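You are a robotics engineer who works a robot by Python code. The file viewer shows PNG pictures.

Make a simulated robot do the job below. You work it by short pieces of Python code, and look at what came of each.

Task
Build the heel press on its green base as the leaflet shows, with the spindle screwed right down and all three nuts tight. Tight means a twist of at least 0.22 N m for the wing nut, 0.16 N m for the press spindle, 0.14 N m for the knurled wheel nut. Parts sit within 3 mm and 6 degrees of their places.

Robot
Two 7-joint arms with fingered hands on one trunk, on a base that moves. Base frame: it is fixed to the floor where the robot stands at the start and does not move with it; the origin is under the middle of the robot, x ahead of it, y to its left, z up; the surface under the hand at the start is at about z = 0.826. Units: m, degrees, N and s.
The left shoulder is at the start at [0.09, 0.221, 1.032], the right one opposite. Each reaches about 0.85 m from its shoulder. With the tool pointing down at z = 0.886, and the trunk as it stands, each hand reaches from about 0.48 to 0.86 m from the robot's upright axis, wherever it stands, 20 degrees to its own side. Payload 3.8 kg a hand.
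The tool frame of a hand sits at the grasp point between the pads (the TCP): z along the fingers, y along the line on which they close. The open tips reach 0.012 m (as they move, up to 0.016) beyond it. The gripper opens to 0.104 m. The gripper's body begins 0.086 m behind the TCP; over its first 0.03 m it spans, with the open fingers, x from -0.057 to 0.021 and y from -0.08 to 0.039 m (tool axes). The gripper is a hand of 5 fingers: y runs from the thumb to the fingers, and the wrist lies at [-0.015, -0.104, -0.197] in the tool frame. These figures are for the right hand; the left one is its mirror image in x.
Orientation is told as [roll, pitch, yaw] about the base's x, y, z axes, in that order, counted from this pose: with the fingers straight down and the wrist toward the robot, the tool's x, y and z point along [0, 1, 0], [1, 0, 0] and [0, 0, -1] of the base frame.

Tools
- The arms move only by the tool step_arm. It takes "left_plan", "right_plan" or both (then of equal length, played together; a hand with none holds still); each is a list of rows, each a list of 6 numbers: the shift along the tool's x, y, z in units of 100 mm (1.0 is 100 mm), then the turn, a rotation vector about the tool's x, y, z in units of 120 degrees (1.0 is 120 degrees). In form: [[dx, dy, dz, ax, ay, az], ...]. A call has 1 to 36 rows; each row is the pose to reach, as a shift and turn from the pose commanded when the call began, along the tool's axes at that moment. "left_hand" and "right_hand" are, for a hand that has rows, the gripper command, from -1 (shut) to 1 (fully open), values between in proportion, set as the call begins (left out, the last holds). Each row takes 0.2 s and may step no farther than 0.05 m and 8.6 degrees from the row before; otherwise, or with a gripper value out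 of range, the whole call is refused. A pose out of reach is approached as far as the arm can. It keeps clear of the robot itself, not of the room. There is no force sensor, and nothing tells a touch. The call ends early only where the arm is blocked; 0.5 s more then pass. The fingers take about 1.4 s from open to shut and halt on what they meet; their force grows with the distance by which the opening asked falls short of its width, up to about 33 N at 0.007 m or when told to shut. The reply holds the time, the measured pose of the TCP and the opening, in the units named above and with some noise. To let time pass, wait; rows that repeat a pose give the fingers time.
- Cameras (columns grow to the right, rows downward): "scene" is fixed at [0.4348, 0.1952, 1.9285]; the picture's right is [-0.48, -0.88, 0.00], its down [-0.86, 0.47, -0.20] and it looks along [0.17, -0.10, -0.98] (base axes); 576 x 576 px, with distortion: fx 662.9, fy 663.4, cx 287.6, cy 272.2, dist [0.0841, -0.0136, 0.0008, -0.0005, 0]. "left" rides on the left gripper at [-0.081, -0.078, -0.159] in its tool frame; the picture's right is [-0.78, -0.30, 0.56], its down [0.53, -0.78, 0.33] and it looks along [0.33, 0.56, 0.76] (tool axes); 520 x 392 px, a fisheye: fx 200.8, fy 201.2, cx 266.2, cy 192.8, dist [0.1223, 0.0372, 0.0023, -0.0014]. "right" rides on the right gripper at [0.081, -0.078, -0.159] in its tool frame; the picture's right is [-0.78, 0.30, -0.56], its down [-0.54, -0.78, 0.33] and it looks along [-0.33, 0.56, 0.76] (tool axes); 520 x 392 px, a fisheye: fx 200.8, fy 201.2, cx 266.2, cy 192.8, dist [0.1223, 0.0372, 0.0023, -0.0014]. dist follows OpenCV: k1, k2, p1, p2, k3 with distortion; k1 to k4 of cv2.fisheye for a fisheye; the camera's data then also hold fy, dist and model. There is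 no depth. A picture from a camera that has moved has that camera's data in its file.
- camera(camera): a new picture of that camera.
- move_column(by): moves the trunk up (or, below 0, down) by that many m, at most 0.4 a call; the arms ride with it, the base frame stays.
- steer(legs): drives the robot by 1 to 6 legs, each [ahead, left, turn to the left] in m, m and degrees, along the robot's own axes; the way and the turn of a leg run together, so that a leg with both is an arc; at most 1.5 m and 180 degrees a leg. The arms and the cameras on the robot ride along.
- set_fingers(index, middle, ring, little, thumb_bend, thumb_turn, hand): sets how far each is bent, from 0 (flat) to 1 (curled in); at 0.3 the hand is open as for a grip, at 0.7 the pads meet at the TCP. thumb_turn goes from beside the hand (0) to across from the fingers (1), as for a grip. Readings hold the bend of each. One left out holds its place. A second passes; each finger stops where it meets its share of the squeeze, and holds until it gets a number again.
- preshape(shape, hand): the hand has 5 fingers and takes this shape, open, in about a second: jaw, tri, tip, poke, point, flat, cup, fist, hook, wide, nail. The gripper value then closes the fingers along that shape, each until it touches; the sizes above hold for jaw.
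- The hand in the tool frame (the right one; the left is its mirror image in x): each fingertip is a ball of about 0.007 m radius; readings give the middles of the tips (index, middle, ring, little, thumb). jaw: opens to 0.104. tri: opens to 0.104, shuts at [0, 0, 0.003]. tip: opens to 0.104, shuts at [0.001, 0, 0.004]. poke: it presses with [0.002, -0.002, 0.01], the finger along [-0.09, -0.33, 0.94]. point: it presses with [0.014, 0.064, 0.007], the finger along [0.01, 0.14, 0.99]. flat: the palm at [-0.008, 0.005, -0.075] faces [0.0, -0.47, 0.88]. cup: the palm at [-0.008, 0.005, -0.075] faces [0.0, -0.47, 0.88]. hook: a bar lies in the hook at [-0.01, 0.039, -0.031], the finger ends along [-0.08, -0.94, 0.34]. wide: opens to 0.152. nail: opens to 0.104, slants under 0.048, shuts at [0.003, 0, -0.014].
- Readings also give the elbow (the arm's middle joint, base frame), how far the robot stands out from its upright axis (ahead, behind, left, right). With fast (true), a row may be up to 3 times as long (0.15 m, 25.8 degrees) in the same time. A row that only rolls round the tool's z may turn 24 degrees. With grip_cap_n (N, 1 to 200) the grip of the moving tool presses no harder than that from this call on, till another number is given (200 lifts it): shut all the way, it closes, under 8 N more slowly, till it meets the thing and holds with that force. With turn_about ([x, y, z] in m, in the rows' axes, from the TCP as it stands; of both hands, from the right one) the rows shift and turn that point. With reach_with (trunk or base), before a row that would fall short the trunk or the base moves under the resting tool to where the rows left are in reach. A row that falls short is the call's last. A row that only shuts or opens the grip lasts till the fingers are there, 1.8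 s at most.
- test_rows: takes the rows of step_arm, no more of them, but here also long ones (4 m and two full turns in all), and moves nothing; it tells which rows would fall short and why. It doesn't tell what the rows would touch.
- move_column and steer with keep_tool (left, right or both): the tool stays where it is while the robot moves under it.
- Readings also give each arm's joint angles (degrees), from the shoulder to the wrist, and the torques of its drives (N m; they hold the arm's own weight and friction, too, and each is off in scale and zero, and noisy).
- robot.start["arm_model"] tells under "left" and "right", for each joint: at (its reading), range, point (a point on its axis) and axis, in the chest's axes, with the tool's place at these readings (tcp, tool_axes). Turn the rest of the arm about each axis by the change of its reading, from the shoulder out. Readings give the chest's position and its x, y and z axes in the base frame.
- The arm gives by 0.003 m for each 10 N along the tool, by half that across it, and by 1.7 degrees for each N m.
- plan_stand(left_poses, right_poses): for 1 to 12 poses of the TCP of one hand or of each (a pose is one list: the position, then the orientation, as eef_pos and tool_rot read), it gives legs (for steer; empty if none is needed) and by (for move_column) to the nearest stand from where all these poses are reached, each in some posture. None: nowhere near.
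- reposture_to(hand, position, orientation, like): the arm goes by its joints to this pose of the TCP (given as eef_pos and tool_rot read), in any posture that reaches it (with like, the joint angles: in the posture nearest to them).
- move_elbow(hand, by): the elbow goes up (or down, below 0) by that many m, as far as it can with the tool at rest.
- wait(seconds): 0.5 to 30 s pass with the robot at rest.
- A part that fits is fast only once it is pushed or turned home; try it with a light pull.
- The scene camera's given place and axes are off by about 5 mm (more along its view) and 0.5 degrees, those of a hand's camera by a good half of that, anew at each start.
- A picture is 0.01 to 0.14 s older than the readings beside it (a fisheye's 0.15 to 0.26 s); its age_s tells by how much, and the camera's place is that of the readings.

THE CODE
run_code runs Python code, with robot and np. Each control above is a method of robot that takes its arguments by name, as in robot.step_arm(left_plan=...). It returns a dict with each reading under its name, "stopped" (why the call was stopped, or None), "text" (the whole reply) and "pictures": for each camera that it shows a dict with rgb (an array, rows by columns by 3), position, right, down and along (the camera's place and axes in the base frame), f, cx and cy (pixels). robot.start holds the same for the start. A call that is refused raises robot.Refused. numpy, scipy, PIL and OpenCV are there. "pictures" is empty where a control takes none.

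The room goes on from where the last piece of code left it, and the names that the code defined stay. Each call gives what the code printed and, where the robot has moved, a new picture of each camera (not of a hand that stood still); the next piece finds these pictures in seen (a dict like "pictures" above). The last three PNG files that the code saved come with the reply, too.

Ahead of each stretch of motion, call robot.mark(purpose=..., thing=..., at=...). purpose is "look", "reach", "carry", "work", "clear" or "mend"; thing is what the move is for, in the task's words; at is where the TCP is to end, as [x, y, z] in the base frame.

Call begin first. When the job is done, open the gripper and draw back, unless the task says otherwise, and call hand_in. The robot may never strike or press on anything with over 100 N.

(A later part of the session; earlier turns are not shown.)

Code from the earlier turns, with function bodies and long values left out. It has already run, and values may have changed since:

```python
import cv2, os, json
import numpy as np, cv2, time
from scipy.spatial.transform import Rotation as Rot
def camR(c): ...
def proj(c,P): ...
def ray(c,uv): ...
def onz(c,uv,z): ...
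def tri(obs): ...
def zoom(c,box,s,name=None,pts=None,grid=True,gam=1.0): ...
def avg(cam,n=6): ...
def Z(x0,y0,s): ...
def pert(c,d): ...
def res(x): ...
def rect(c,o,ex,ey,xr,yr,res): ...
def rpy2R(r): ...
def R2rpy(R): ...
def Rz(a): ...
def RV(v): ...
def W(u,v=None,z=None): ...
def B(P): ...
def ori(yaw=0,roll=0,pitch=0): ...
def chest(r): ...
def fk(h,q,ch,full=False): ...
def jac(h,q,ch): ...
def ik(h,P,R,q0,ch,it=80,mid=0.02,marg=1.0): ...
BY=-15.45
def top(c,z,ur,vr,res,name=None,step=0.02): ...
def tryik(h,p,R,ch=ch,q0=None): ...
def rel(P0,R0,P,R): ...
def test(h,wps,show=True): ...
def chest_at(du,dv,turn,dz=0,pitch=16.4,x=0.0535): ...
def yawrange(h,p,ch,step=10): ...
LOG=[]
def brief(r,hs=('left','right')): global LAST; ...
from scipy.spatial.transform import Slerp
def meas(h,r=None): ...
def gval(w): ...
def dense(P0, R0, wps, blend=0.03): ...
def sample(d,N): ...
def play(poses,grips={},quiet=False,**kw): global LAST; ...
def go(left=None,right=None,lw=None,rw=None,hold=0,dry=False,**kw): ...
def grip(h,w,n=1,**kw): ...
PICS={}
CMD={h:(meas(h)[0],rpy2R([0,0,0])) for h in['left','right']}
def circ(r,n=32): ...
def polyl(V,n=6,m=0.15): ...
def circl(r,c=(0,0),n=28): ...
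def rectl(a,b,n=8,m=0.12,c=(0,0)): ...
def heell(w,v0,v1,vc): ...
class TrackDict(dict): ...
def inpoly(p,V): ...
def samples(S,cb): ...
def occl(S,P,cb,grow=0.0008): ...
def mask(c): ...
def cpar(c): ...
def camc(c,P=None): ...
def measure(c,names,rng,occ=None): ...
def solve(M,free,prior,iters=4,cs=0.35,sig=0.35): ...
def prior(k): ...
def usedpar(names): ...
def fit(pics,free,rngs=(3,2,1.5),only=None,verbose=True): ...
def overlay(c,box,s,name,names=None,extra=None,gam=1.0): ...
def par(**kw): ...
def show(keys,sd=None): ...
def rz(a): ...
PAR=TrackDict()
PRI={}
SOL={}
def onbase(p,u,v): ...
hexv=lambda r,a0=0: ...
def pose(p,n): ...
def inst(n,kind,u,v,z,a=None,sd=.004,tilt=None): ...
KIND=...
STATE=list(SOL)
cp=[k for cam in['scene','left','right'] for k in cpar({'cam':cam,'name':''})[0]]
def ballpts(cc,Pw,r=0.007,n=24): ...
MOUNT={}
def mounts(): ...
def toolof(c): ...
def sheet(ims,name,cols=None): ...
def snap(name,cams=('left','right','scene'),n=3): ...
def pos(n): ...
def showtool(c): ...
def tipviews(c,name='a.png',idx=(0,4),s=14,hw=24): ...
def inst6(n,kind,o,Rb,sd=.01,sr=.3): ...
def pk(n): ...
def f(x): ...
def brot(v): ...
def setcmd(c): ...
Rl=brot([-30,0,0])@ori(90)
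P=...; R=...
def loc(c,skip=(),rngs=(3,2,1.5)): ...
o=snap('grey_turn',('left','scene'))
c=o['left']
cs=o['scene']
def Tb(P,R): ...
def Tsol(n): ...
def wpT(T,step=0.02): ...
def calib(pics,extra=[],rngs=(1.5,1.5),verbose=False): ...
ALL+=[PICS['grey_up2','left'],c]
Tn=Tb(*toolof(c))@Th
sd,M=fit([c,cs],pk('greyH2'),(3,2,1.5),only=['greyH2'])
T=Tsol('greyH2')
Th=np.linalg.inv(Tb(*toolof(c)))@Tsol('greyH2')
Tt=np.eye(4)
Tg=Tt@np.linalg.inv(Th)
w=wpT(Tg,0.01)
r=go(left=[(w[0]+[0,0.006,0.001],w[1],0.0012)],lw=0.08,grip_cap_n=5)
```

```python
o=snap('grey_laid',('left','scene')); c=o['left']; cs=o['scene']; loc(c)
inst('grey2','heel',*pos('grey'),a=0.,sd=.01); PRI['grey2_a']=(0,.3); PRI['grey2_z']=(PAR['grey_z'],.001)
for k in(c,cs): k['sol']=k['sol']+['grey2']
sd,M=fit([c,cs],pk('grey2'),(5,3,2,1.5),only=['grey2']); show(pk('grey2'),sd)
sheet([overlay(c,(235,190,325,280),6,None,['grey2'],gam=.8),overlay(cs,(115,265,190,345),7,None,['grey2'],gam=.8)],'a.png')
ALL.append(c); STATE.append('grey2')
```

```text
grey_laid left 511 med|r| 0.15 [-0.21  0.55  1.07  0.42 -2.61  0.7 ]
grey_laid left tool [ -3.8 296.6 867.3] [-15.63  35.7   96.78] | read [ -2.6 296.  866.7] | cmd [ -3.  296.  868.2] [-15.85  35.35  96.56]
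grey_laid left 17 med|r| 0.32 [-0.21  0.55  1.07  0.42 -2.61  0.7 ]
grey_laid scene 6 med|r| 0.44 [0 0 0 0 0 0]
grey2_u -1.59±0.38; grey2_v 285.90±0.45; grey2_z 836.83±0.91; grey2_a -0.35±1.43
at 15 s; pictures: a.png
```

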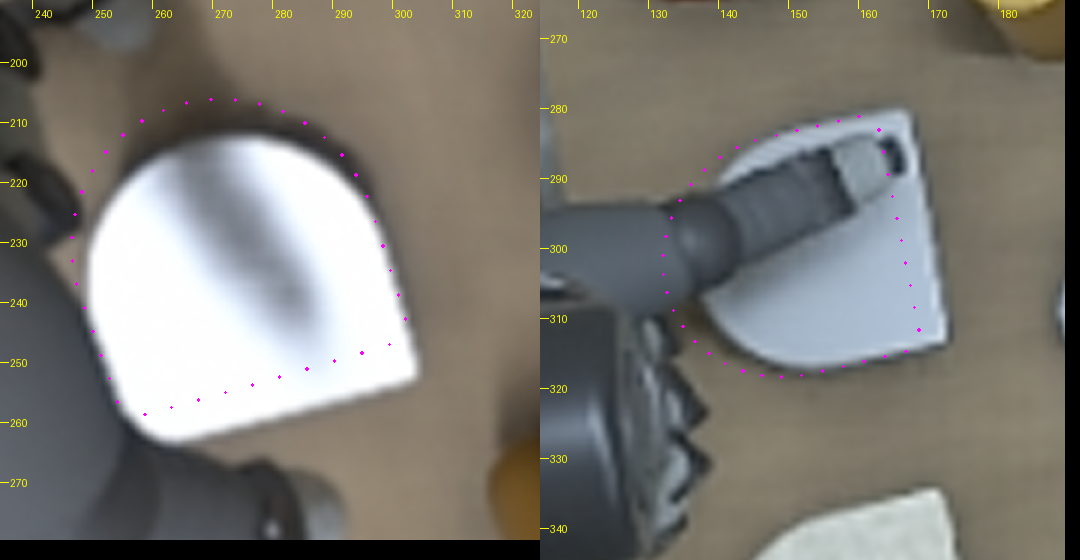

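```python
PAR['grey2_v']=0.279; PAR['grey2_u']=-0.0015; PRI['grey2_v']=(0.279,.01)
cs['mask']=np.zeros((576,576),bool); cs['mask'][:,:140]=True
sd,M=fit([c,cs],pk('grey2'),(3,2,1.5),only=['grey2']); show(pk('grey2'),sd)
sheet([overlay(c,(235,190,325,280),5,None,['grey2'],gam=.8),overlay(cs,(115,265,190,345),6,None,['grey2'],gam=.8)],'a.png')
```

```text
grey_laid left 23 med|r| 0.11 [-0.21  0.55  1.07  0.42 -2.61  0.7 ]
grey_laid scene 32 med|r| 0.21 [0 0 0 0 0 0]
grey2_u -1.39±0.12; grey2_v 278.55±0.12; grey2_z 837.27±0.40; grey2_a -1.83±0.46
at 15 s; pictures: a.png
```

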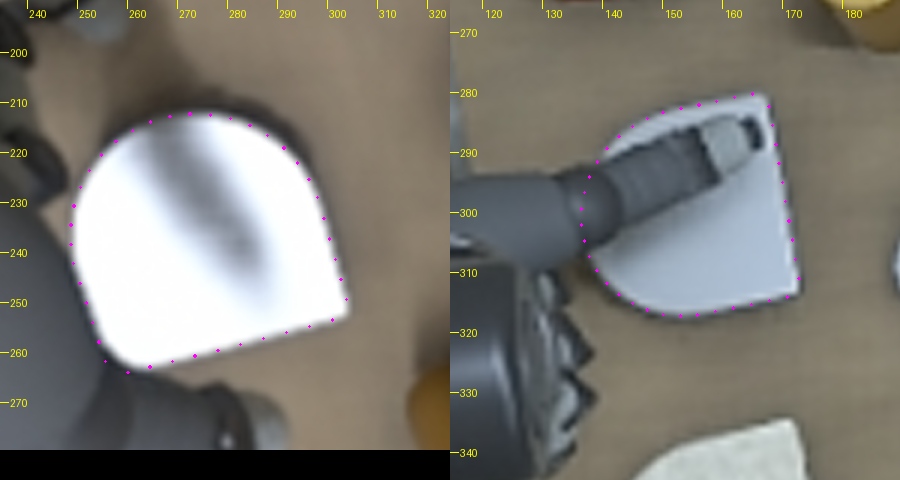

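```python
def mix(Ra,Rb,t): return Slerp([0,1],Rot.from_matrix([Ra,Rb]))(t).as_matrix()
setcmd(c)
a=np.degrees(PAR['grey2_a']); Rg=ori(a,0,-1.0)
g=pos('grey2')+rz(PAR['grey2_a'])@[0.001,-0.0045,0]; g[2]=0.8395
robot.mark(purpose='mend',thing='grey heel plate',at=list(W(g)))
r=go(left=[((-0.002,.29,.888),mix(CMD['left'][1],Rg,.3),0.02),(g+[0,0,.045],mix(CMD['left'][1],Rg,.9),.02),(g+[0,0,.02],Rg,.015)],hold=1,lw=0.076)
o=snap('grey_h2',('left',)); c=o['left']; loc(c); print(r['left_fingertips'])
sd,M=fit([c],['grey2_u','grey2_v','grey2_a'],(2,1.5),only=['grey2']); show(pk('grey2'),sd); ALL.append(c)
```

```text
t 18.7 stopped None
left [-0.0013  0.2733  0.8615] [ 0.3  -0.9  -1.95] w 0.0758 q [ 97.  69. -75.  97.  80. -60.  11.] el [-0.43  0.33  1.02]
  err mm [-0.8 -0.7  2. ] deg [ 0.3   0.09 -0.11]
grey_h2 left 593 med|r| 0.11 [-0.8  -2.15 -0.51 -0.32  0.6  -9.32]
grey_h2 left tool [  1.5 274.  861.8] [ 0.07 -1.16 -1.62] | read [ -1.3 273.3 861.5] | cmd [ -0.5 274.  859.5] [-0.   -1.   -1.83]
[[0.0, 0.0448, 0.0035], [0.0094, -0.0041, -0.0467], [0.0252, -0.0078, -0.056], [0.0357, -0.0079, -0.0621], [0.0003, -0.0456, 0.0031]]
grey_h2 left 23 med|r| 0.09 [-0.8  -2.15 -0.51 -0.32  0.6  -9.32]
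grey2_u -1.22±0.16; grey2_v 278.71±0.12; grey2_z 837.27; grey2_a -1.47±0.40
at 19 s; pictures: scene, left
```

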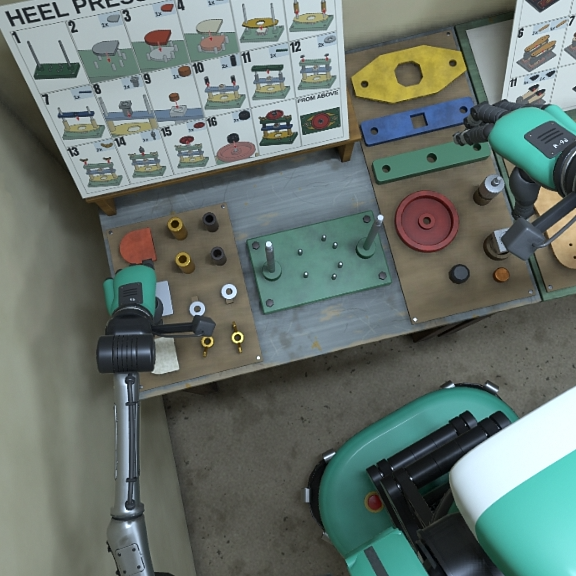

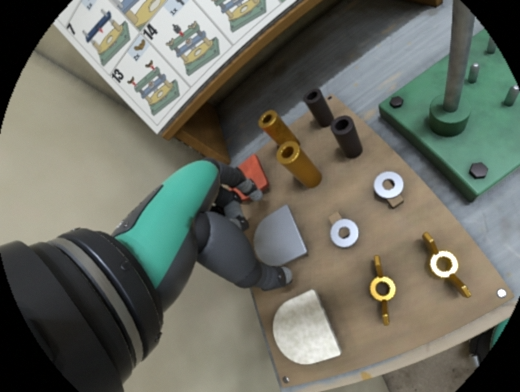

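```python
ALL.remove(c)
def toolraw(c):
    t,Rm=MOUNT[c['cam']]; R=camR(c).T@Rm.T; return np.asarray(c['position'])-R@t,R
def mounts():
    for h in('left','right'):
        L=[c for c in PICS.values() if c['cam']==h and c['name']!='stand']
        MOUNT[h]=(np.mean([c['tool'][1].T@(c['position']-c['tool'][0]) for c in L],0),Rot.from_matrix([c['tool'][1].T@camR(c).T for c in L]).mean().as_matrix())
print(MOUNT['left'][0]); mounts(); print(MOUNT['left'][0])
def prop(h,r=None):
    r=LAST if r is None else r; P,R=meas(h,r)
    if h in r.get('pictures',{}):
        P2,R2=toolraw(dict(r['pictures'][h],cam=h)); return (P+P2)/2,Rot.from_matrix([R,R2]).mean().as_matrix()
    return P,R
print(B(toolraw(c)[0])*1000, list(LAST['pictures']))
P,R=toolraw(c); CMD['left']=((P+c['tool'][0])/2,R)
g=pos('grey2')+rz(PAR['grey2_a'])@[0.0005,-0.0045,0]; g[2]=0.839
robot.mark(purpose='reach',thing='grey heel plate',at=list(W(g)))
r=go(left=[(g,Rg,.01)]); print(r['left_joint torques'],B(prop('left')[0])*1000)
```

```text
Traceback (most recent call last):
  File "code31", line 2, in <module>
    ALL.remove(c)
    ~~~~~~~~~~^^^
ValueError: The truth value of an array with more than one element is ambiguous. Use a.any() or a.all()
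at 19 s; pictures: none, as the robot has not moved
```

```python
ALL=[k for k in ALL if k is not c]
def toolraw(c):
    t,Rm=MOUNT[c['cam']]; R=camR(c).T@Rm.T; return np.asarray(c['position'])-R@t,R
def mounts():
    for h in('left','right'):
        L=[c for c in PICS.values() if c['cam']==h and c['name']!='stand']
        MOUNT[h]=(np.mean([c['tool'][1].T@(c['position']-c['tool'][0]) for c in L],0),Rot.from_matrix([c['tool'][1].T@camR(c).T for c in L]).mean().as_matrix())
print(MOUNT['left'][0]); mounts(); print(MOUNT['left'][0])
def prop(h,r=None):
    r=LAST if r is None else r; P,R=meas(h,r)
    if h in r.get('pictures',{}):
        P2,R2=toolraw(dict(r['pictures'][h],cam=h)); return (P+P2)/2,Rot.from_matrix([R,R2]).mean().as_matrix()
    return P,R
print(B(toolraw(c)[0])*1000, list(LAST['pictures']))
P,R=toolraw(c); CMD['left']=((P+c['tool'][0])/2,R)
g=pos('grey2')+rz(PAR['grey2_a'])@[0.0005,-0.0045,0]; g[2]=0.839
robot.mark(purpose='reach',thing='grey heel plate',at=list(W(g)))
r=go(left=[(g,Rg,.01)]); print(r['left_joint torques'],B(prop('left')[0])*1000)
```

```text
[-0.0814 -0.0785 -0.1585]
[-0.0806 -0.0782 -0.1586]
[ -0.5316 274.2641 860.1411] []
t 19.7 stopped None
left [0.0006 0.2739 0.8384] [-0.2  -0.8  -1.85] w 0.0758 q [ 95.  69. -75.  96.  80. -57.  11.] el [-0.43  0.33  1.01]
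  err mm [ 1.4 -0.3 -0.6] deg [-0.19  0.21 -0.02]
[10.24, 1.5, 8.31, 0.66, -0.22, 0.78, -0.05] [  0.5973 273.9048 838.4   ]
at 20 s; pictures: scene, left
```

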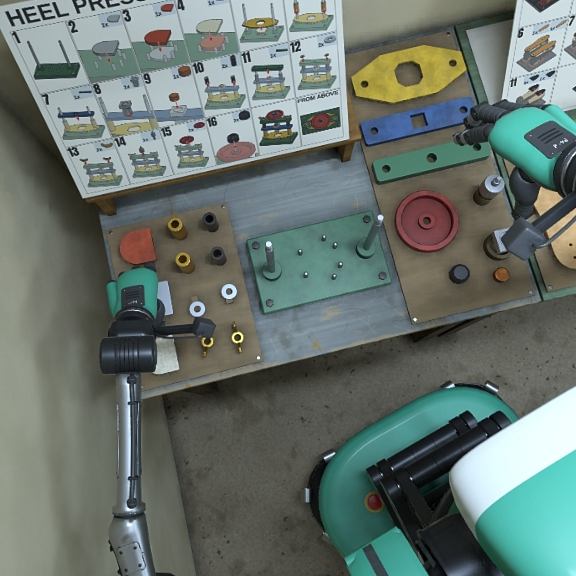

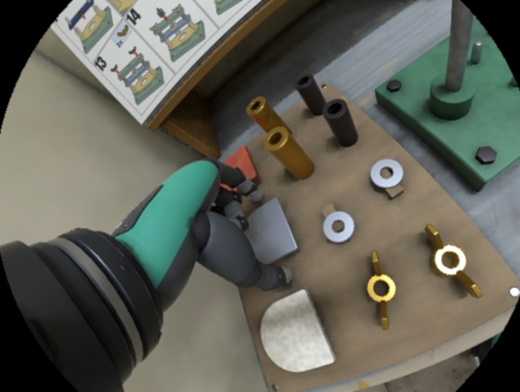

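```python
r=grip('left',0.0,n=2,grip_cap_n=7); print(r['left_fingertips'],r['left_joint torques'])
o=snap('grey_g2',('left',),4); c=o['left']; loc(c,['grey2'])
inst('greyG2','heel',*pos('grey2'),a=PAR['grey2_a'],sd=0.002,tilt=0.1); c['sol']=[n if n!='grey2' else 'greyG2' for n in c['sol']]
sd,M=fit([c],pk('greyG2'),(2,1.5),only=['greyG2']); show(pk('greyG2'),sd)
cc=camc(c); P,R=toolof(c)
ex_=np.vstack([ballpts(cc,P+R@c['tips'][i]) for i in(0,4)])
zoom(c,(235,185,315,290),10,'a.png',pts=ex_,gam=.7)
for i in(0,4): print(B(P+R@c['tips'][i])*1000)
```

```text
t 21.6 stopped None
left [0.0003 0.2738 0.8383] [-0.2  -0.8  -1.85] w 0.0529 q [ 95.  69. -75.  97.  80. -57.  11.] el [-0.43  0.33  1.01]
  err mm [ 1.1 -0.4 -0.7] deg [-0.19  0.21 -0.02]
[[0.0003, 0.0319, 0.0028], [0.0087, -0.0036, -0.0542], [0.025, -0.0077, -0.0615], [0.0365, -0.0081, -0.0663], [0.0002, -0.0359, 0.0025]] [10.81, 0.5, 8.58, 0.3, -0.2, 0.8, -0.08]
grey_g2 left 533 med|r| 0.12 [-0.08 -0.1  -0.32  0.64  0.21  0.56]
grey_g2 left tool [  0.5 273.7 839.1] [-0.22 -0.86 -1.77] | read [  0.3 273.8 838.3] | cmd [ -0.8 274.2 839. ] [-0.   -1.   -1.83]
grey_g2 left 13 med|r| 0.05 [-0.08 -0.1  -0.32  0.64  0.21  0.56]
greyG2_u -1.20±1.08; greyG2_v 278.60±0.77; greyG2_z 837.23±1.76; greyG2_tx 0.16±4.36; greyG2_ty -0.04±1.75; greyG2_a -1.22±0.71
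[ 32.4    272.9661 836.7748]
[-35.3675 274.9673 836.058 ]
at 22 s; pictures: scene, left, a.png
```

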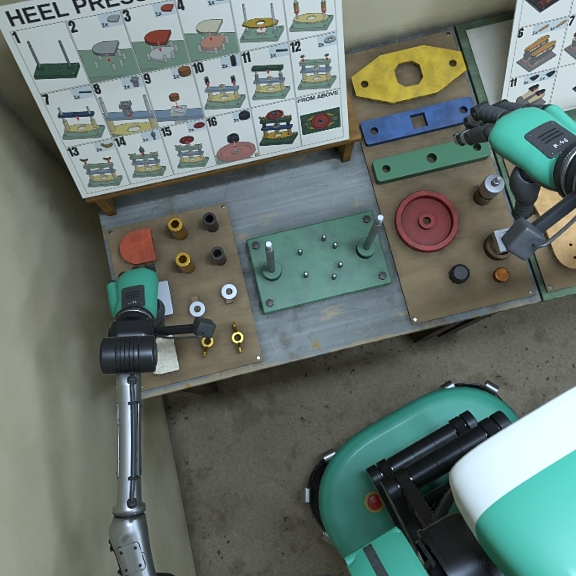

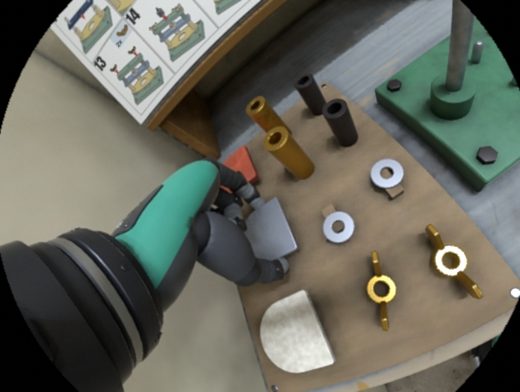

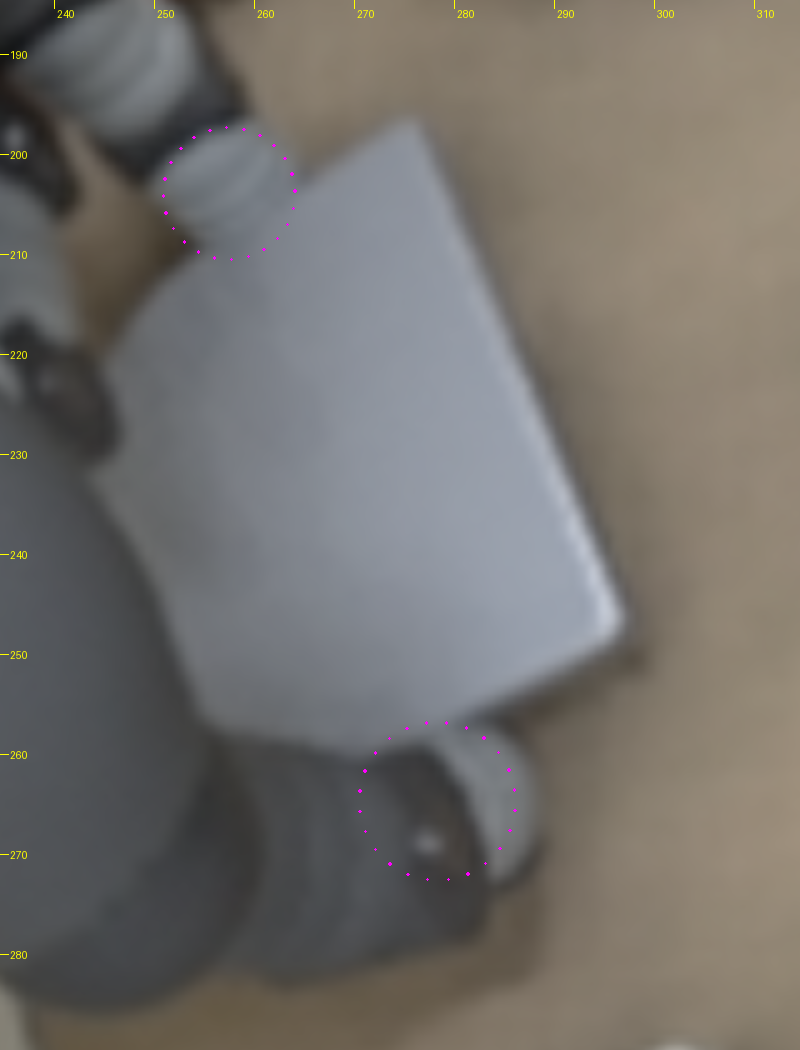

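```python
Th_grey=np.linalg.inv(Tb(*toolof(c)))@Tsol('grey2'); cg=c
robot.mark(purpose='carry',thing='grey heel plate',at=list(W(0,-0.0045,.85)))
r=go(left=[(g+[0,0,.012],Rg,.006)],hold=3); print(r['left_fingertips'],r['left_joint torques'])
STATE.remove('grey2')
o=snap('grey_l2',('left',),4); c=o['left']; loc(c)
def held(c,n,kind,Th,sd=.002,sr=.1):
    Tn=Tb(*toolof(c))@Th; inst6(n,kind,Tn[:3,3],Tn[:3,:3],sd=sd,sr=sr); c['sol']=[k for k in c['sol'] if k!=n]+[n]
held(c,'greyH3','heel',Th_grey)
sheet([zoom(cg,(235,185,315,290),7,gam=.7),overlay(c,(235,185,315,290),7,None,['greyH3'],gam=.7)],'a.png')
```

```text
t 22.8 stopped None
left [-0.0004  0.2741  0.8509] [-0.2  -0.8  -1.85] w 0.0526 q [ 96.  69. -74.  97.  80. -59.  11.] el [-0.43  0.32  1.01]
  err mm [ 0.4 -0.1 -0.1] deg [-0.19  0.21 -0.02]
[[0.0003, 0.0319, 0.0028], [0.0083, -0.0018, -0.0592], [0.0257, -0.0043, -0.0658], [0.0373, -0.0061, -0.0711], [0.0002, -0.0359, 0.0025]] [11.14, 0.35, 8.85, 0.33, -0.18, 0.83, -0.08]
grey_l2 left 555 med|r| 0.11 [-1.23 -0.9  -0.02  0.57 -0.5  -0.77]
grey_l2 left tool [  0.2 273.6 851.1] [-0.26 -0.87 -1.8 ] | read [ -0.4 274.1 850.9] | cmd [ -0.8 274.2 851. ] [-0.   -1.   -1.83]
at 23 s; pictures: scene, left, a.png
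```

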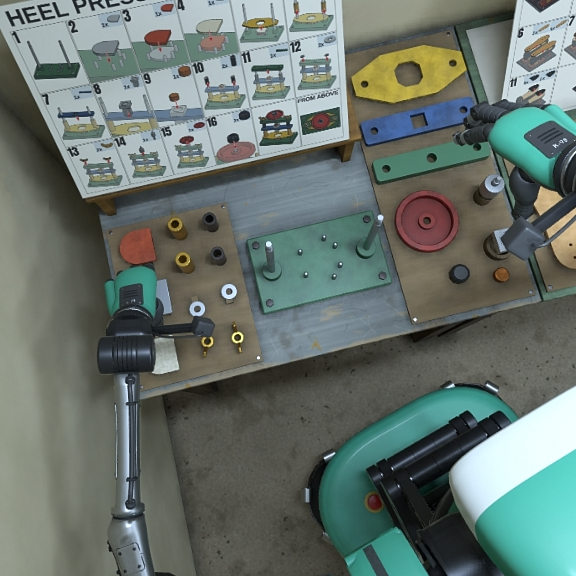

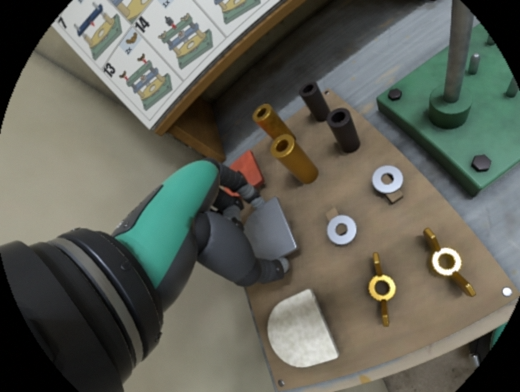

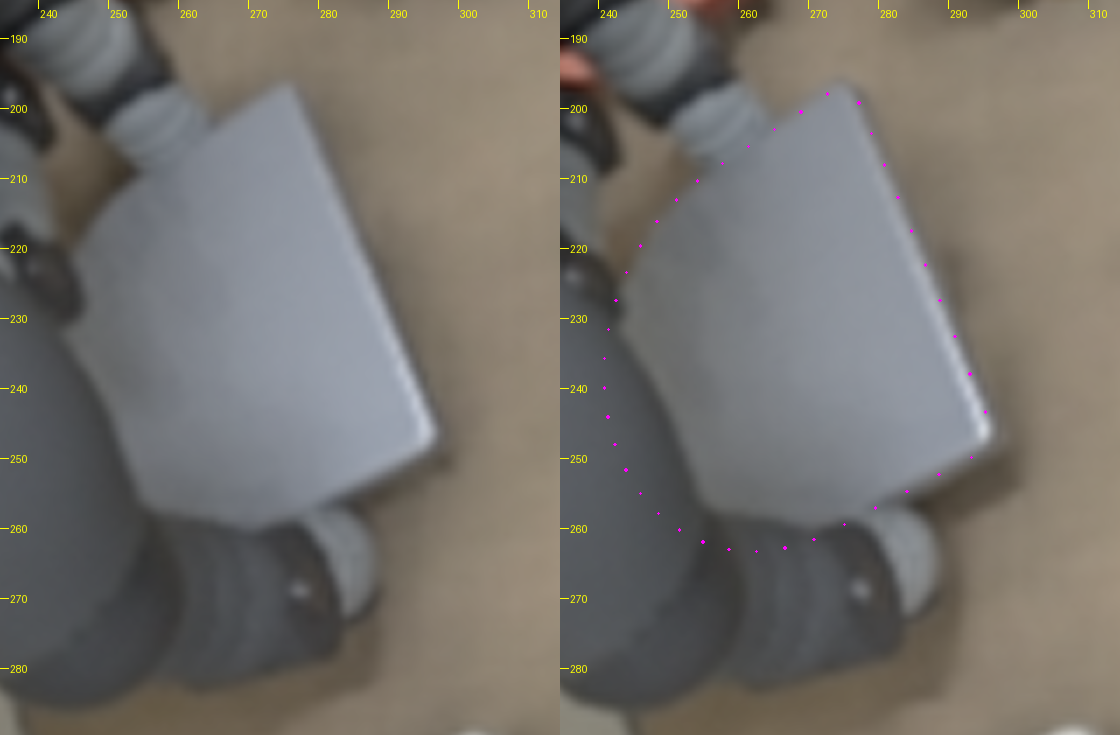

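```python
def place_T(Tt,Th): return Tt@np.linalg.inv(Th)
def Tz(u,v,z,a=0): T=np.eye(4); T[:3,:3]=rz(a); T[:3,3]=(u,v,z); return T
ALL+= [cg,c]; c['sol'].remove('greyH3')
P,R=toolof(c); CMD['left']=((P+c['tool'][0])/2,R)
Tg=place_T(Tz(PAR['B_u'],PAR['B_v']+0.0005,0.872,PAR['B_a']),Th_grey); w=wpT(Tg,0.02); print(w[0],R2rpy(w[1])-[0,0,BY])
robot.mark(purpose='carry',thing='grey heel plate',at=list(W(w[0])-[0,0,.022]))
wp=[((-0.02,.265,.885),w[1],.025),((-0.09,.18,.888),w[1],.035,.05),((-0.09,w[0][1],.885),w[1],.035,.04),((-0.02,w[0][1],.88),w[1],.025),w]
r=go(left=wp,hold=2); print(r['left_fingertips'])
o=snap('grey_nest',('left',),4); c=o['left']; loc(c)
held(c,'greyH4','heel',Th_grey); overlay(c,(200,60,470,340),5,'a.png',gam=.7)
```

```text
[ 0.001  -0.0057  0.8738] [-0.2185 -0.8595 -0.1316]
t 26.2 stopped None
left [ 0.0026 -0.0056  0.8725] [-0.1  -0.8   0.05] w 0.0522 q [100.  41. -78. 115.  58. -79.  58.] el [-0.31  0.27  1.02]
  err mm [ 1.6  0.2 -1.3] deg [0.12 0.06 0.18]
[[0.0003, 0.0319, 0.0028], [0.0083, -0.0018, -0.0592], [0.0257, -0.0043, -0.0658], [0.0373, -0.0061, -0.0711], [0.0002, -0.0359, 0.0025]]
grey_nest left 757 med|r| 0.20 [ 0.42 -0.52 -0.68 -2.76  3.11  2.69]
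grey_nest left tool [  2.   -7.  873.6] [-0.23 -0.57  0.  ] | read [  2.6  -5.6 872.5] | cmd [  1.   -5.7 873.8] [-0.22 -0.86 -0.13]
at 26 s; pictures: scene, left, a.png
```

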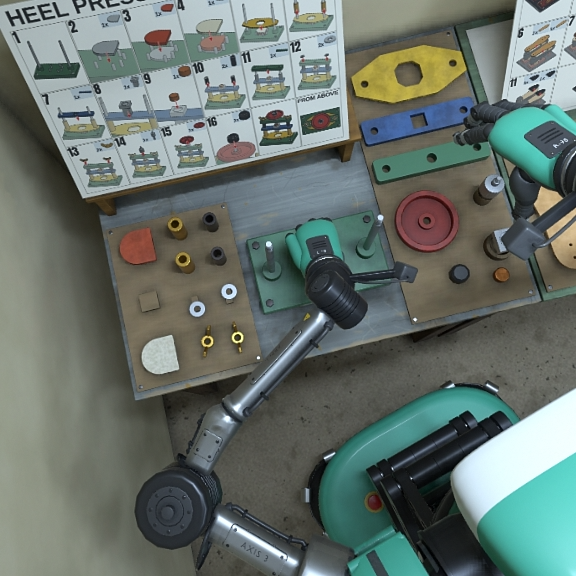

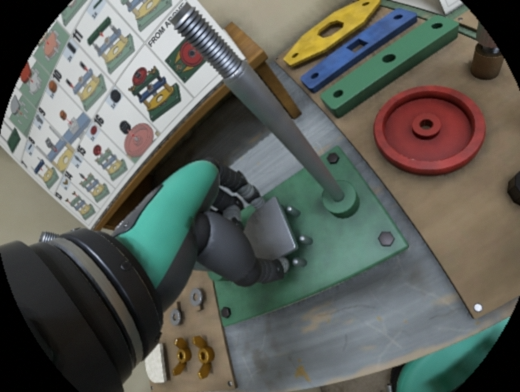

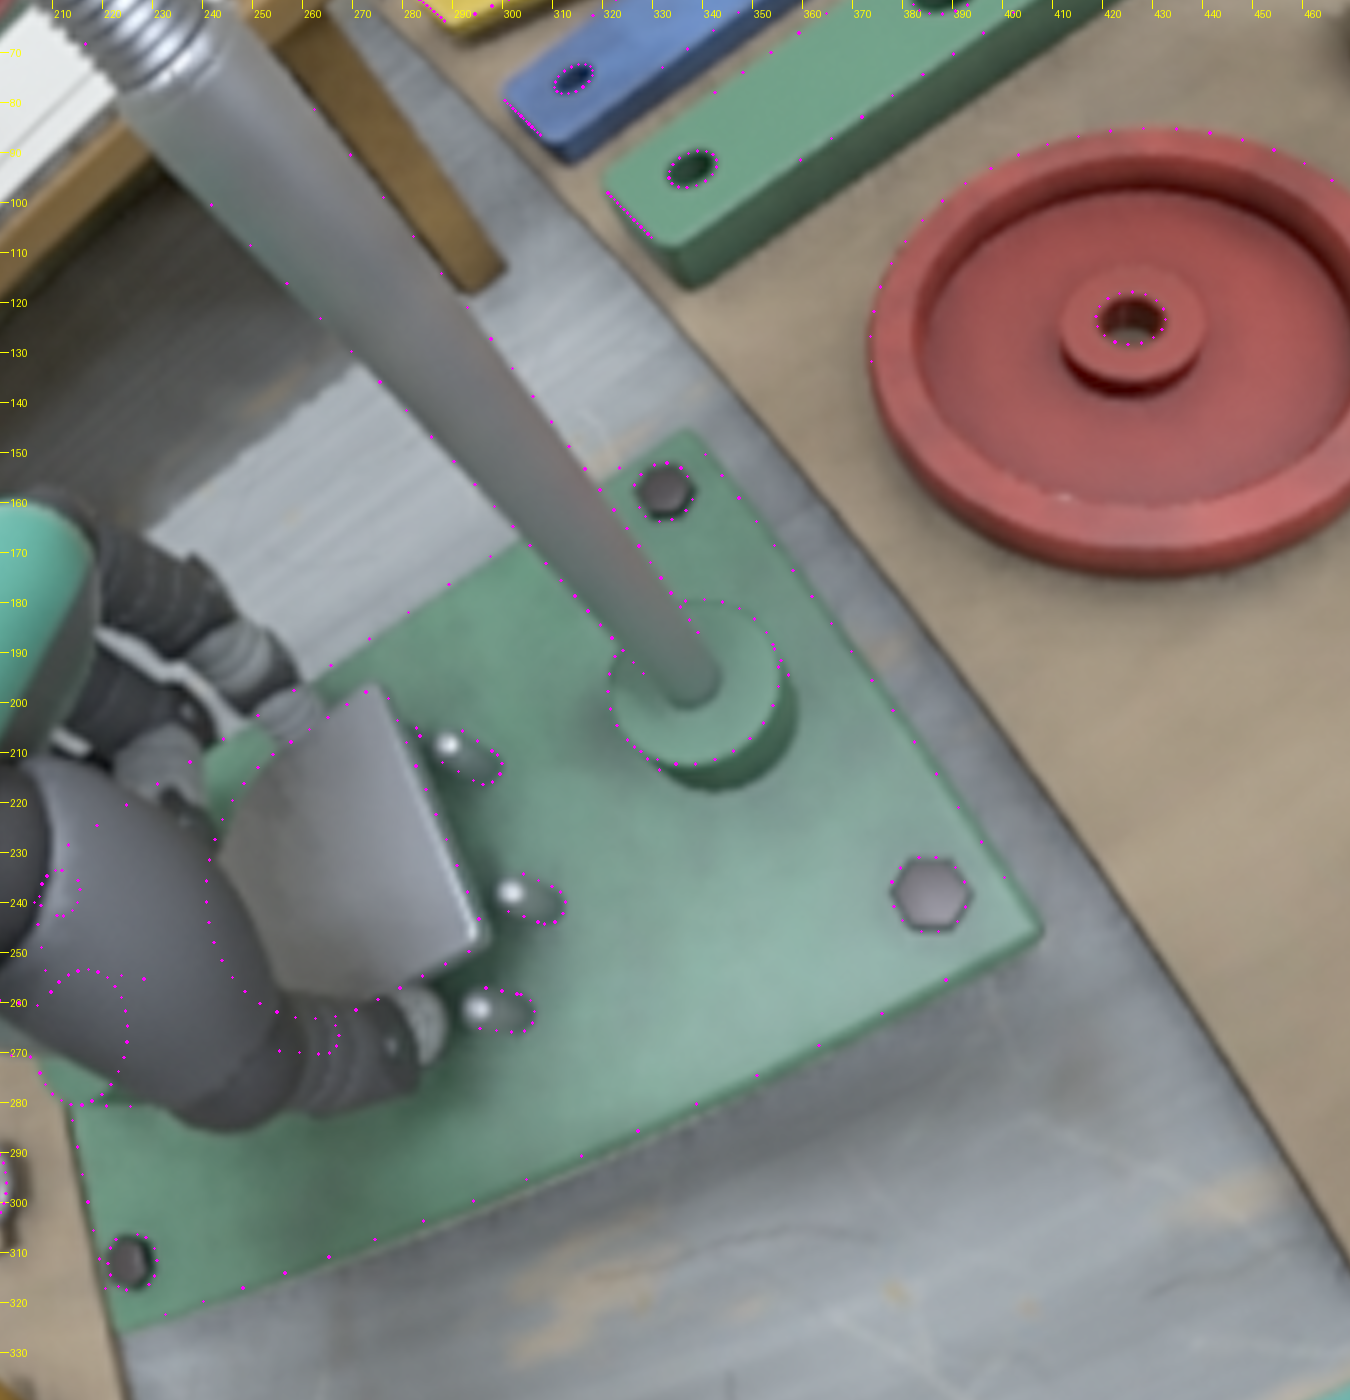

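```python
c['sol'].remove('greyH4'); ALL.append(c)
PRI['zS']=(PAR['zS'],.01)
sd=calib(ALL); show(cp); show(['B_u','B_v','B_a','zP','zC','zT','rT','rP','rN','n1u','n1v','n3u','n3v','n4u','n4v','bk1_z','br1_z','red_z','white_z','grey_z','yel_z','blu_z','grn_z']); showtool(c)
def heldpinch(c,n,kind,Th,sa=.15,sd=.0006):
    # the part may swing about the pinch axis; all else stays close to how it was gripped
    Tt=Tb(*toolof(c)); par(**{n+'_u':(0.,sd),n+'_v':(0.,sd),n+'_z':(0.,sd),n+'_tx':(0.,.015),n+'_ty':(0.,sa),n+'_a':(0.,.02)})
    def f(p):
        D=np.eye(4); D[:3,:3]=Rot.from_rotvec([p[n+'_tx'],p[n+'_ty'],p[n+'_a']]).as_matrix(); c0=np.array([0,0,.004]); D[:3,3]=c0-D[:3,:3]@c0+[p[n+'_u'],p[n+'_v'],p[n+'_z']]
        T=Tt@D@Th; return dict(o=T[:3,3],R=T[:3,:3],**KIND[kind](p))
    SOL[n]=f; c['sol']=[k for k in c['sol'] if k!=n]+[n]
    sd,M=fit([c],pk(n),(2.5,1.5,1.2),only=[n],verbose=False); show(pk(n),sd); print(len(M[0]['r']),np.median(np.abs(M[0]['r'])))
    T=Tsol(n); print('part',T[:3,3]*1000,np.degrees(Rot.from_matrix(T[:3,:3]).as_rotvec())); return np.linalg.inv(Tt)@T
Th_grey=np.linalg.inv(Tb(*toolof(cg)))@Tsol('grey2')
Th2=heldpinch(c,'greyH4','heel',Th_grey)
sheet([overlay(c,(235,185,325,290),7,None,gam=.7),zoom(c,(165,0,265,105),7)],'a.png'); c['sol'].remove('greyH4')
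```

```text
scene.c0 2.14; scene.c1 3.58; scene.c2 8.47; scene.c3 3.65; scene.c4 -1.01; scene.c5 4.16; left.c0 1.34; left.c1 0.06; left.c2 -2.02; left.c3 2.85; left.c4 7.91; left.c5 -6.03; right.c0 3.91; right.c1 -1.10; right.c2 -1.41; right.c3 5.40; right.c4 -0.45; right.c5 -3.99
B_u -0.49; B_v -0.82; B_a 0.21; zP 840.51; zC 860.81; zT 1028.43; rT 4.28; rP 5.80; rN 3.81; n1u 19.83; n1v 27.19; n3u 33.80; n3v -16.99; n4u 16.98; n4v -31.85; bk1_z 870.37; br1_z 884.52; red_z 839.94; white_z 838.15; grey_z 836.32; yel_z 838.10; blu_z 836.22; grn_z 844.00
grey_nest left tool [  2.2  -6.9 873.4] [-0.21 -0.66  0.03] | read [  2.6  -5.6 872.5] | cmd [  1.   -5.7 873.8] [-0.22 -0.86 -0.13]
greyH4_u -0.04±0.47; greyH4_v 0.59±0.36; greyH4_z -0.21±0.58; greyH4_tx 0.07±0.63; greyH4_ty -9.51±2.33; greyH4_a -0.92±0.47
13 0.07269470014210039
part [  0.7407  -1.9986 869.8336] [-9.498   0.2688  0.6045]
at 26 s; pictures: a.png
```

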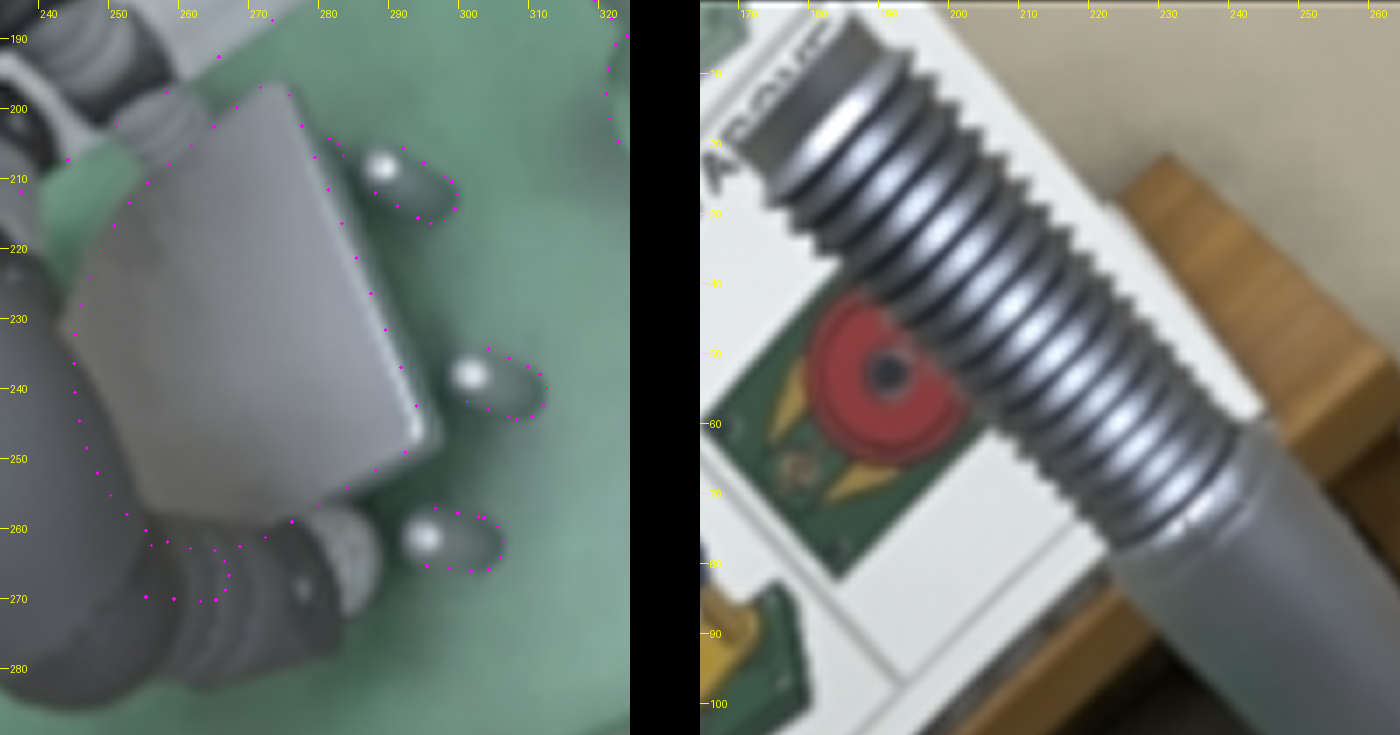

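```python
def sync(c):
    CMD[c['cam']]=toolof(c)
sync(c); p=B(CMD['left'][0]); Rn=brot([0,0,-0.4])@CMD['left'][1]
t=p+[-0.0012,0.0026,0]; 
robot.mark(purpose='carry',thing='grey heel plate',at=list(W(t[0],t[1],.854)))
r=go(left=[((t[0],t[1],.872),Rn,.004,0.001),((t[0],t[1],.854),Rn,.006)]); print(r['left_joint torques'],r['left_fingertips'])
zoom(r['pictures']['left'] if 'left' in r['pictures'] else avg('left',2),(235,185,325,290),7,'a.png',gam=.7)
```

```text
t 27.4 stopped None
left [ 0.0008 -0.0044  0.8547] [-0.2  -0.8  -0.35] w 0.0521 q [100.  42. -80. 115.  56. -76.  59.] el [-0.31  0.27  1.01]
  err mm [-0.2 -0.1  0.7] deg [ 0.01 -0.14  0.02]
[11.23, -0.15, 8.06, 0.38, -0.77, 0.43, -0.04] [[0.0003, 0.0319, 0.0028], [0.0083, -0.0018, -0.0592], [0.0257, -0.0043, -0.0658], [0.0373, -0.0061, -0.0711], [-0.001, -0.0358, 0.0035]]
at 27 s; pictures: scene, left, a.png
```

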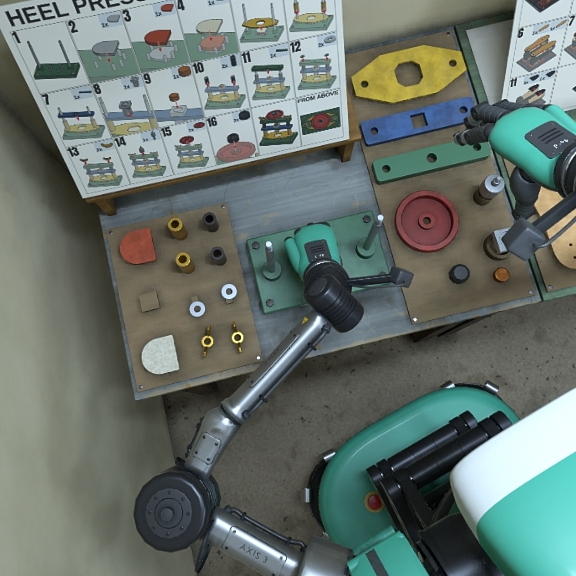

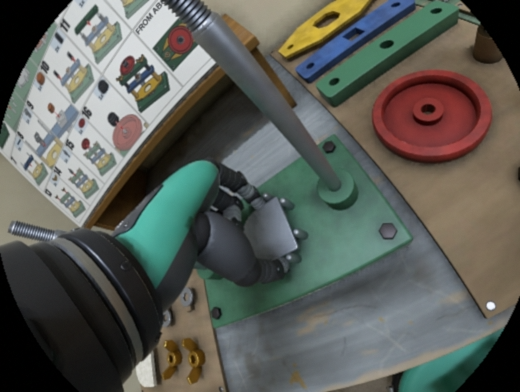

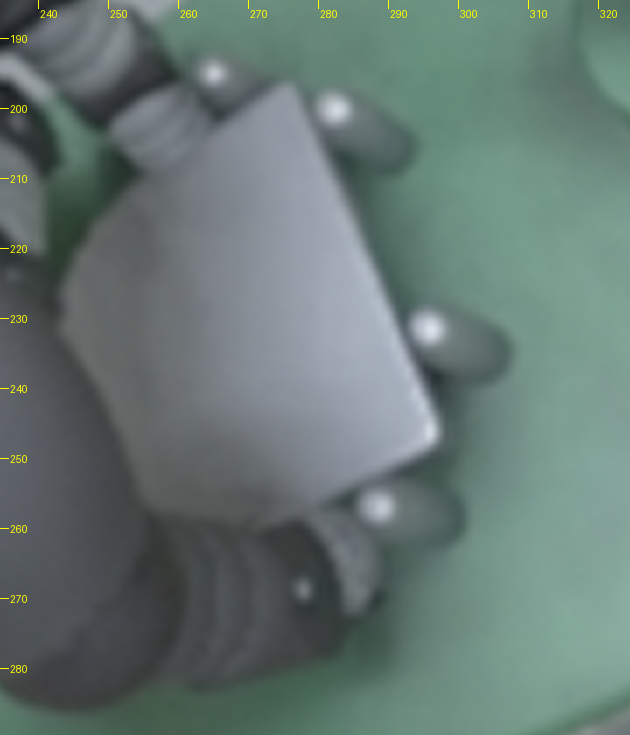

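```python
for d in LOG[-3:]: print(d['t'],d['left_joint torques'])
o=snap('grey_down',('left',),4); c=o['left']; loc(c)
Th3=heldpinch(c,'greyH5','heel',Th_grey)
overlay(c,(235,185,325,290),7,'a.png',gam=.7); c['sol'].remove('greyH5')
```

```text
22.8 [11.14, 0.35, 8.85, 0.33, -0.18, 0.83, -0.08]
26.2 [11.82, -0.58, 8.46, 0.46, -0.83, 0.52, 0.0]
27.4 [11.23, -0.15, 8.06, 0.38, -0.77, 0.43, -0.04]
grey_down left 658 med|r| 0.17 [ 0.56 -1.   -0.33  0.02 -0.31  0.81]
grey_down left tool [  1.2  -3.9 854.8] [-0.22 -0.8  -0.44] | read [  0.8  -4.4 854.7] | cmd [  1.   -4.3 854. ] [-0.21 -0.66 -0.37]
greyH5_u -0.08±0.39; greyH5_v 0.52±0.37; greyH5_z -0.27±0.55; greyH5_tx -0.32±0.65; greyH5_ty -2.06±2.33; greyH5_a -0.90±0.47
11 0.07611190128206616
part [ -0.2797   0.9104 851.8976] [-2.0562 -0.2382  0.2158]
at 27 s; pictures: a.png
```

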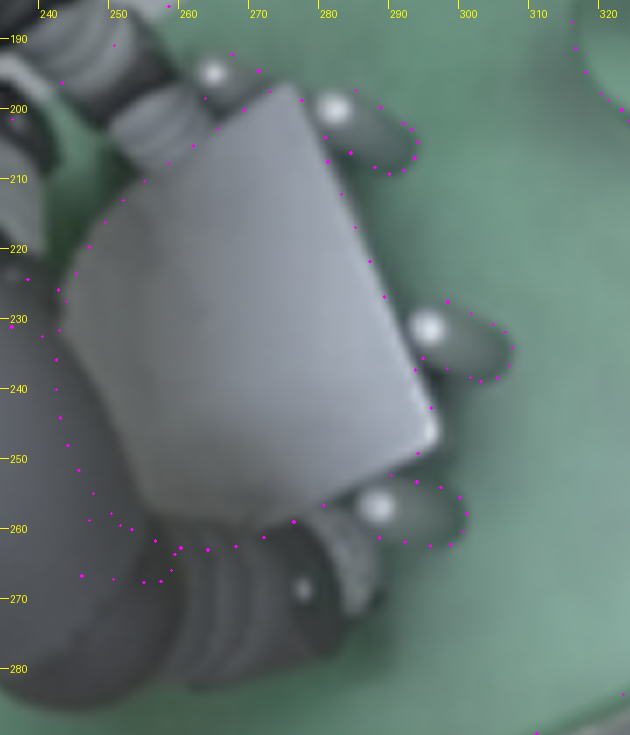

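```python
c=PICS['hov_grey','left']; cs=PICS['start','scene']; c2=PICS['grey_laid','left']
def line3(u,z,vr=(-.1,.345)): return np.c_[np.full(40,u),np.linspace(*vr,40),np.full(40,z)]
best=[]
sheet([zoom(c,(160,40,300,180),5,gam=.6),zoom(c2,(380,100,520,240),5,gam=.6),zoom(cs,(70,170,140,240),10,gam=.6)],'a.png')
```

```text
at 27 s; pictures: none, as the robot has not moved
```

```python
sheet([zoom(c,(160,40,300,180),5,gam=.6),zoom(c2,(380,100,520,240),5,gam=.6),zoom(cs,(70,170,140,240),10,gam=.6)],'shelf.png'); print(os.listdir('.'))
```

```text
['now.json', '.link', 'leaf.png', '.new', 'a.png', 'lib4.py', '.mark', 'c.png', '.shown', 'lib.py', 'lib2.py', 'printed.txt', 'lib5.py', 'pics', 'shelf.png', 'b.png']
at 27 s; pictures: none, as the robot has not moved
```

```python
sheet([zoom(c,(160,40,300,180),4,gam=.6),zoom(c2,(380,100,520,240),4,gam=.6),zoom(cs,(70,170,140,240),8,gam=.6)],'a.png')
```

```text
at 27 s; pictures: a.png
```

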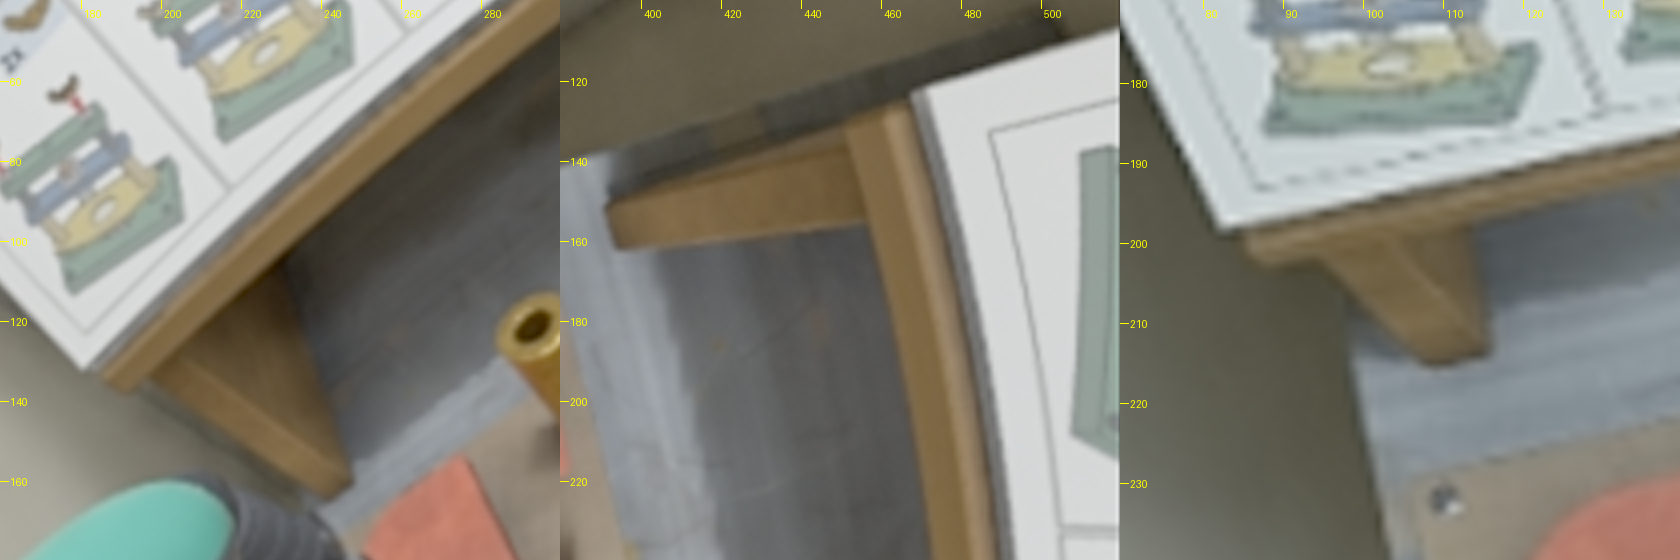

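```python
z1=Z(160,40,4); z2=Z(380,100,4); z3=Z(70,170,8); k1,k2,k3=camc(c),camc(c2),camc(cs)
for nm,a1,a2,a3 in [('shelf low',(128,392),(845,122),(1266,267)),('shelf top',(106,378),(885,107),(1248,246)),('leaf',(81,368),(926,91),(1222,229)),('leg foot',(352,482),(620,249),(1491,354))]:
    P,e=tri([(k1,z1(*a1)),(k2,z2(a2[0]-560,a2[1])),(k3,z3(a3[0]-1120,a3[1]))]); print(nm,B(P)*1000,e)
show(pk('red')+pk('white'))
```

```text
shelf low [154.1174 333.3336 926.9825] [array([-0.24,  0.38]), array([-0.28,  1.09]), array([-0.21, -0.37])]
shelf top [155.5214 334.023  935.454 ] [array([-0.08,  0.34]), array([0.13, 0.89]), array([-0.23, -0.19])]
leaf [155.9401 335.6042 944.2598] [array([ 0.07, -0.05]), array([ 0.22, -0.56]), array([0.18, 0.11])]
leg foot [163.9843 314.8544 821.533 ] [array([-0.01, -0.01]), array([-0.18,  0.18]), array([-0.12, -0.12])]
red_u 93.27; red_v 289.45; red_z 839.94; red_a 0.39; white_u -92.57; white_v 288.32; white_z 838.15; white_a 0.11
at 27 s; pictures: none, as the robot has not moved
```

```python
robot.mark(purpose='clear',thing='grey heel plate',at=list(CMD['left'][0]+[0,0,.03]))
r=grip('left',0.072,n=2,quiet=True)
p=B(CMD['left'][0]); Rg=ori(0.3,0,-0.7); g=pos('red')+[0.0012,-0.0035,0]; g[2]=0.8397
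robot.mark(purpose='reach',thing='red heel',at=list(W(g)))
wp=[((p[0],p[1],.888),Rg,.03,.012),((-0.095,p[1],.89),Rg,.045,.04),((-0.095,.2,.89),Rg,.045,.06),((0.0,g[1],.875),Rg,.045,.04),((g[0],g[1],.859),Rg,.03)]
r=go(left=wp,hold=2); print(r['left_fingertips'])
inst('greyP','heel',PAR['B_u'],PAR['B_v']+0.001,0.8458,a=PAR['B_a'],sd=.003); STATE.append('greyP')
o=snap('red_h',('left','scene'),4); c=o['left']; cs=o['scene']; loc(c,['greyP'])
sd,M=fit([c,cs],pk('greyP'),(2.5,1.5),only=['greyP']); show(pk('greyP'),sd)
overlay(cs,(280,220,360,295),8,'a.png',['greyP'])
```

```text
t 32.6 stopped None
left [0.0944 0.2876 0.8586] [ 0.3  -1.    0.45] w 0.0727 q [ 99.  50. -74.  71.  79. -60.   5.] el [-0.34  0.29  1.01]
  err mm [-0.   1.6 -0.4] deg [ 0.3  -0.3   0.15]
[[-0.0002, 0.0421, 0.0038], [0.0084, -0.0032, -0.0467], [0.0253, -0.0074, -0.0541], [0.0354, -0.0085, -0.0626], [0.0004, -0.0435, 0.003]]
red_h left 369 med|r| 0.20 [ 0.38 -1.41  0.4   0.69  2.44  1.17]
red_h left tool [ 94.4 286.8 859.6] [ 0.14 -1.13  0.41] | read [ 94.4 287.6 858.6] | cmd [ 94.5 285.9 859. ] [ 0.  -0.7  0.3]
red_h left 1 med|r| 0.00 [ 0.38 -1.41  0.4   0.69  2.44  1.17]
red_h scene 35 med|r| 0.17 [0 0 0 0 0 0]
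greyP_u 0.84±0.55; greyP_v 0.11±0.29; greyP_z 840.74±2.44; greyP_a 0.54±0.66
at 33 s; pictures: scene, left, a.png
```

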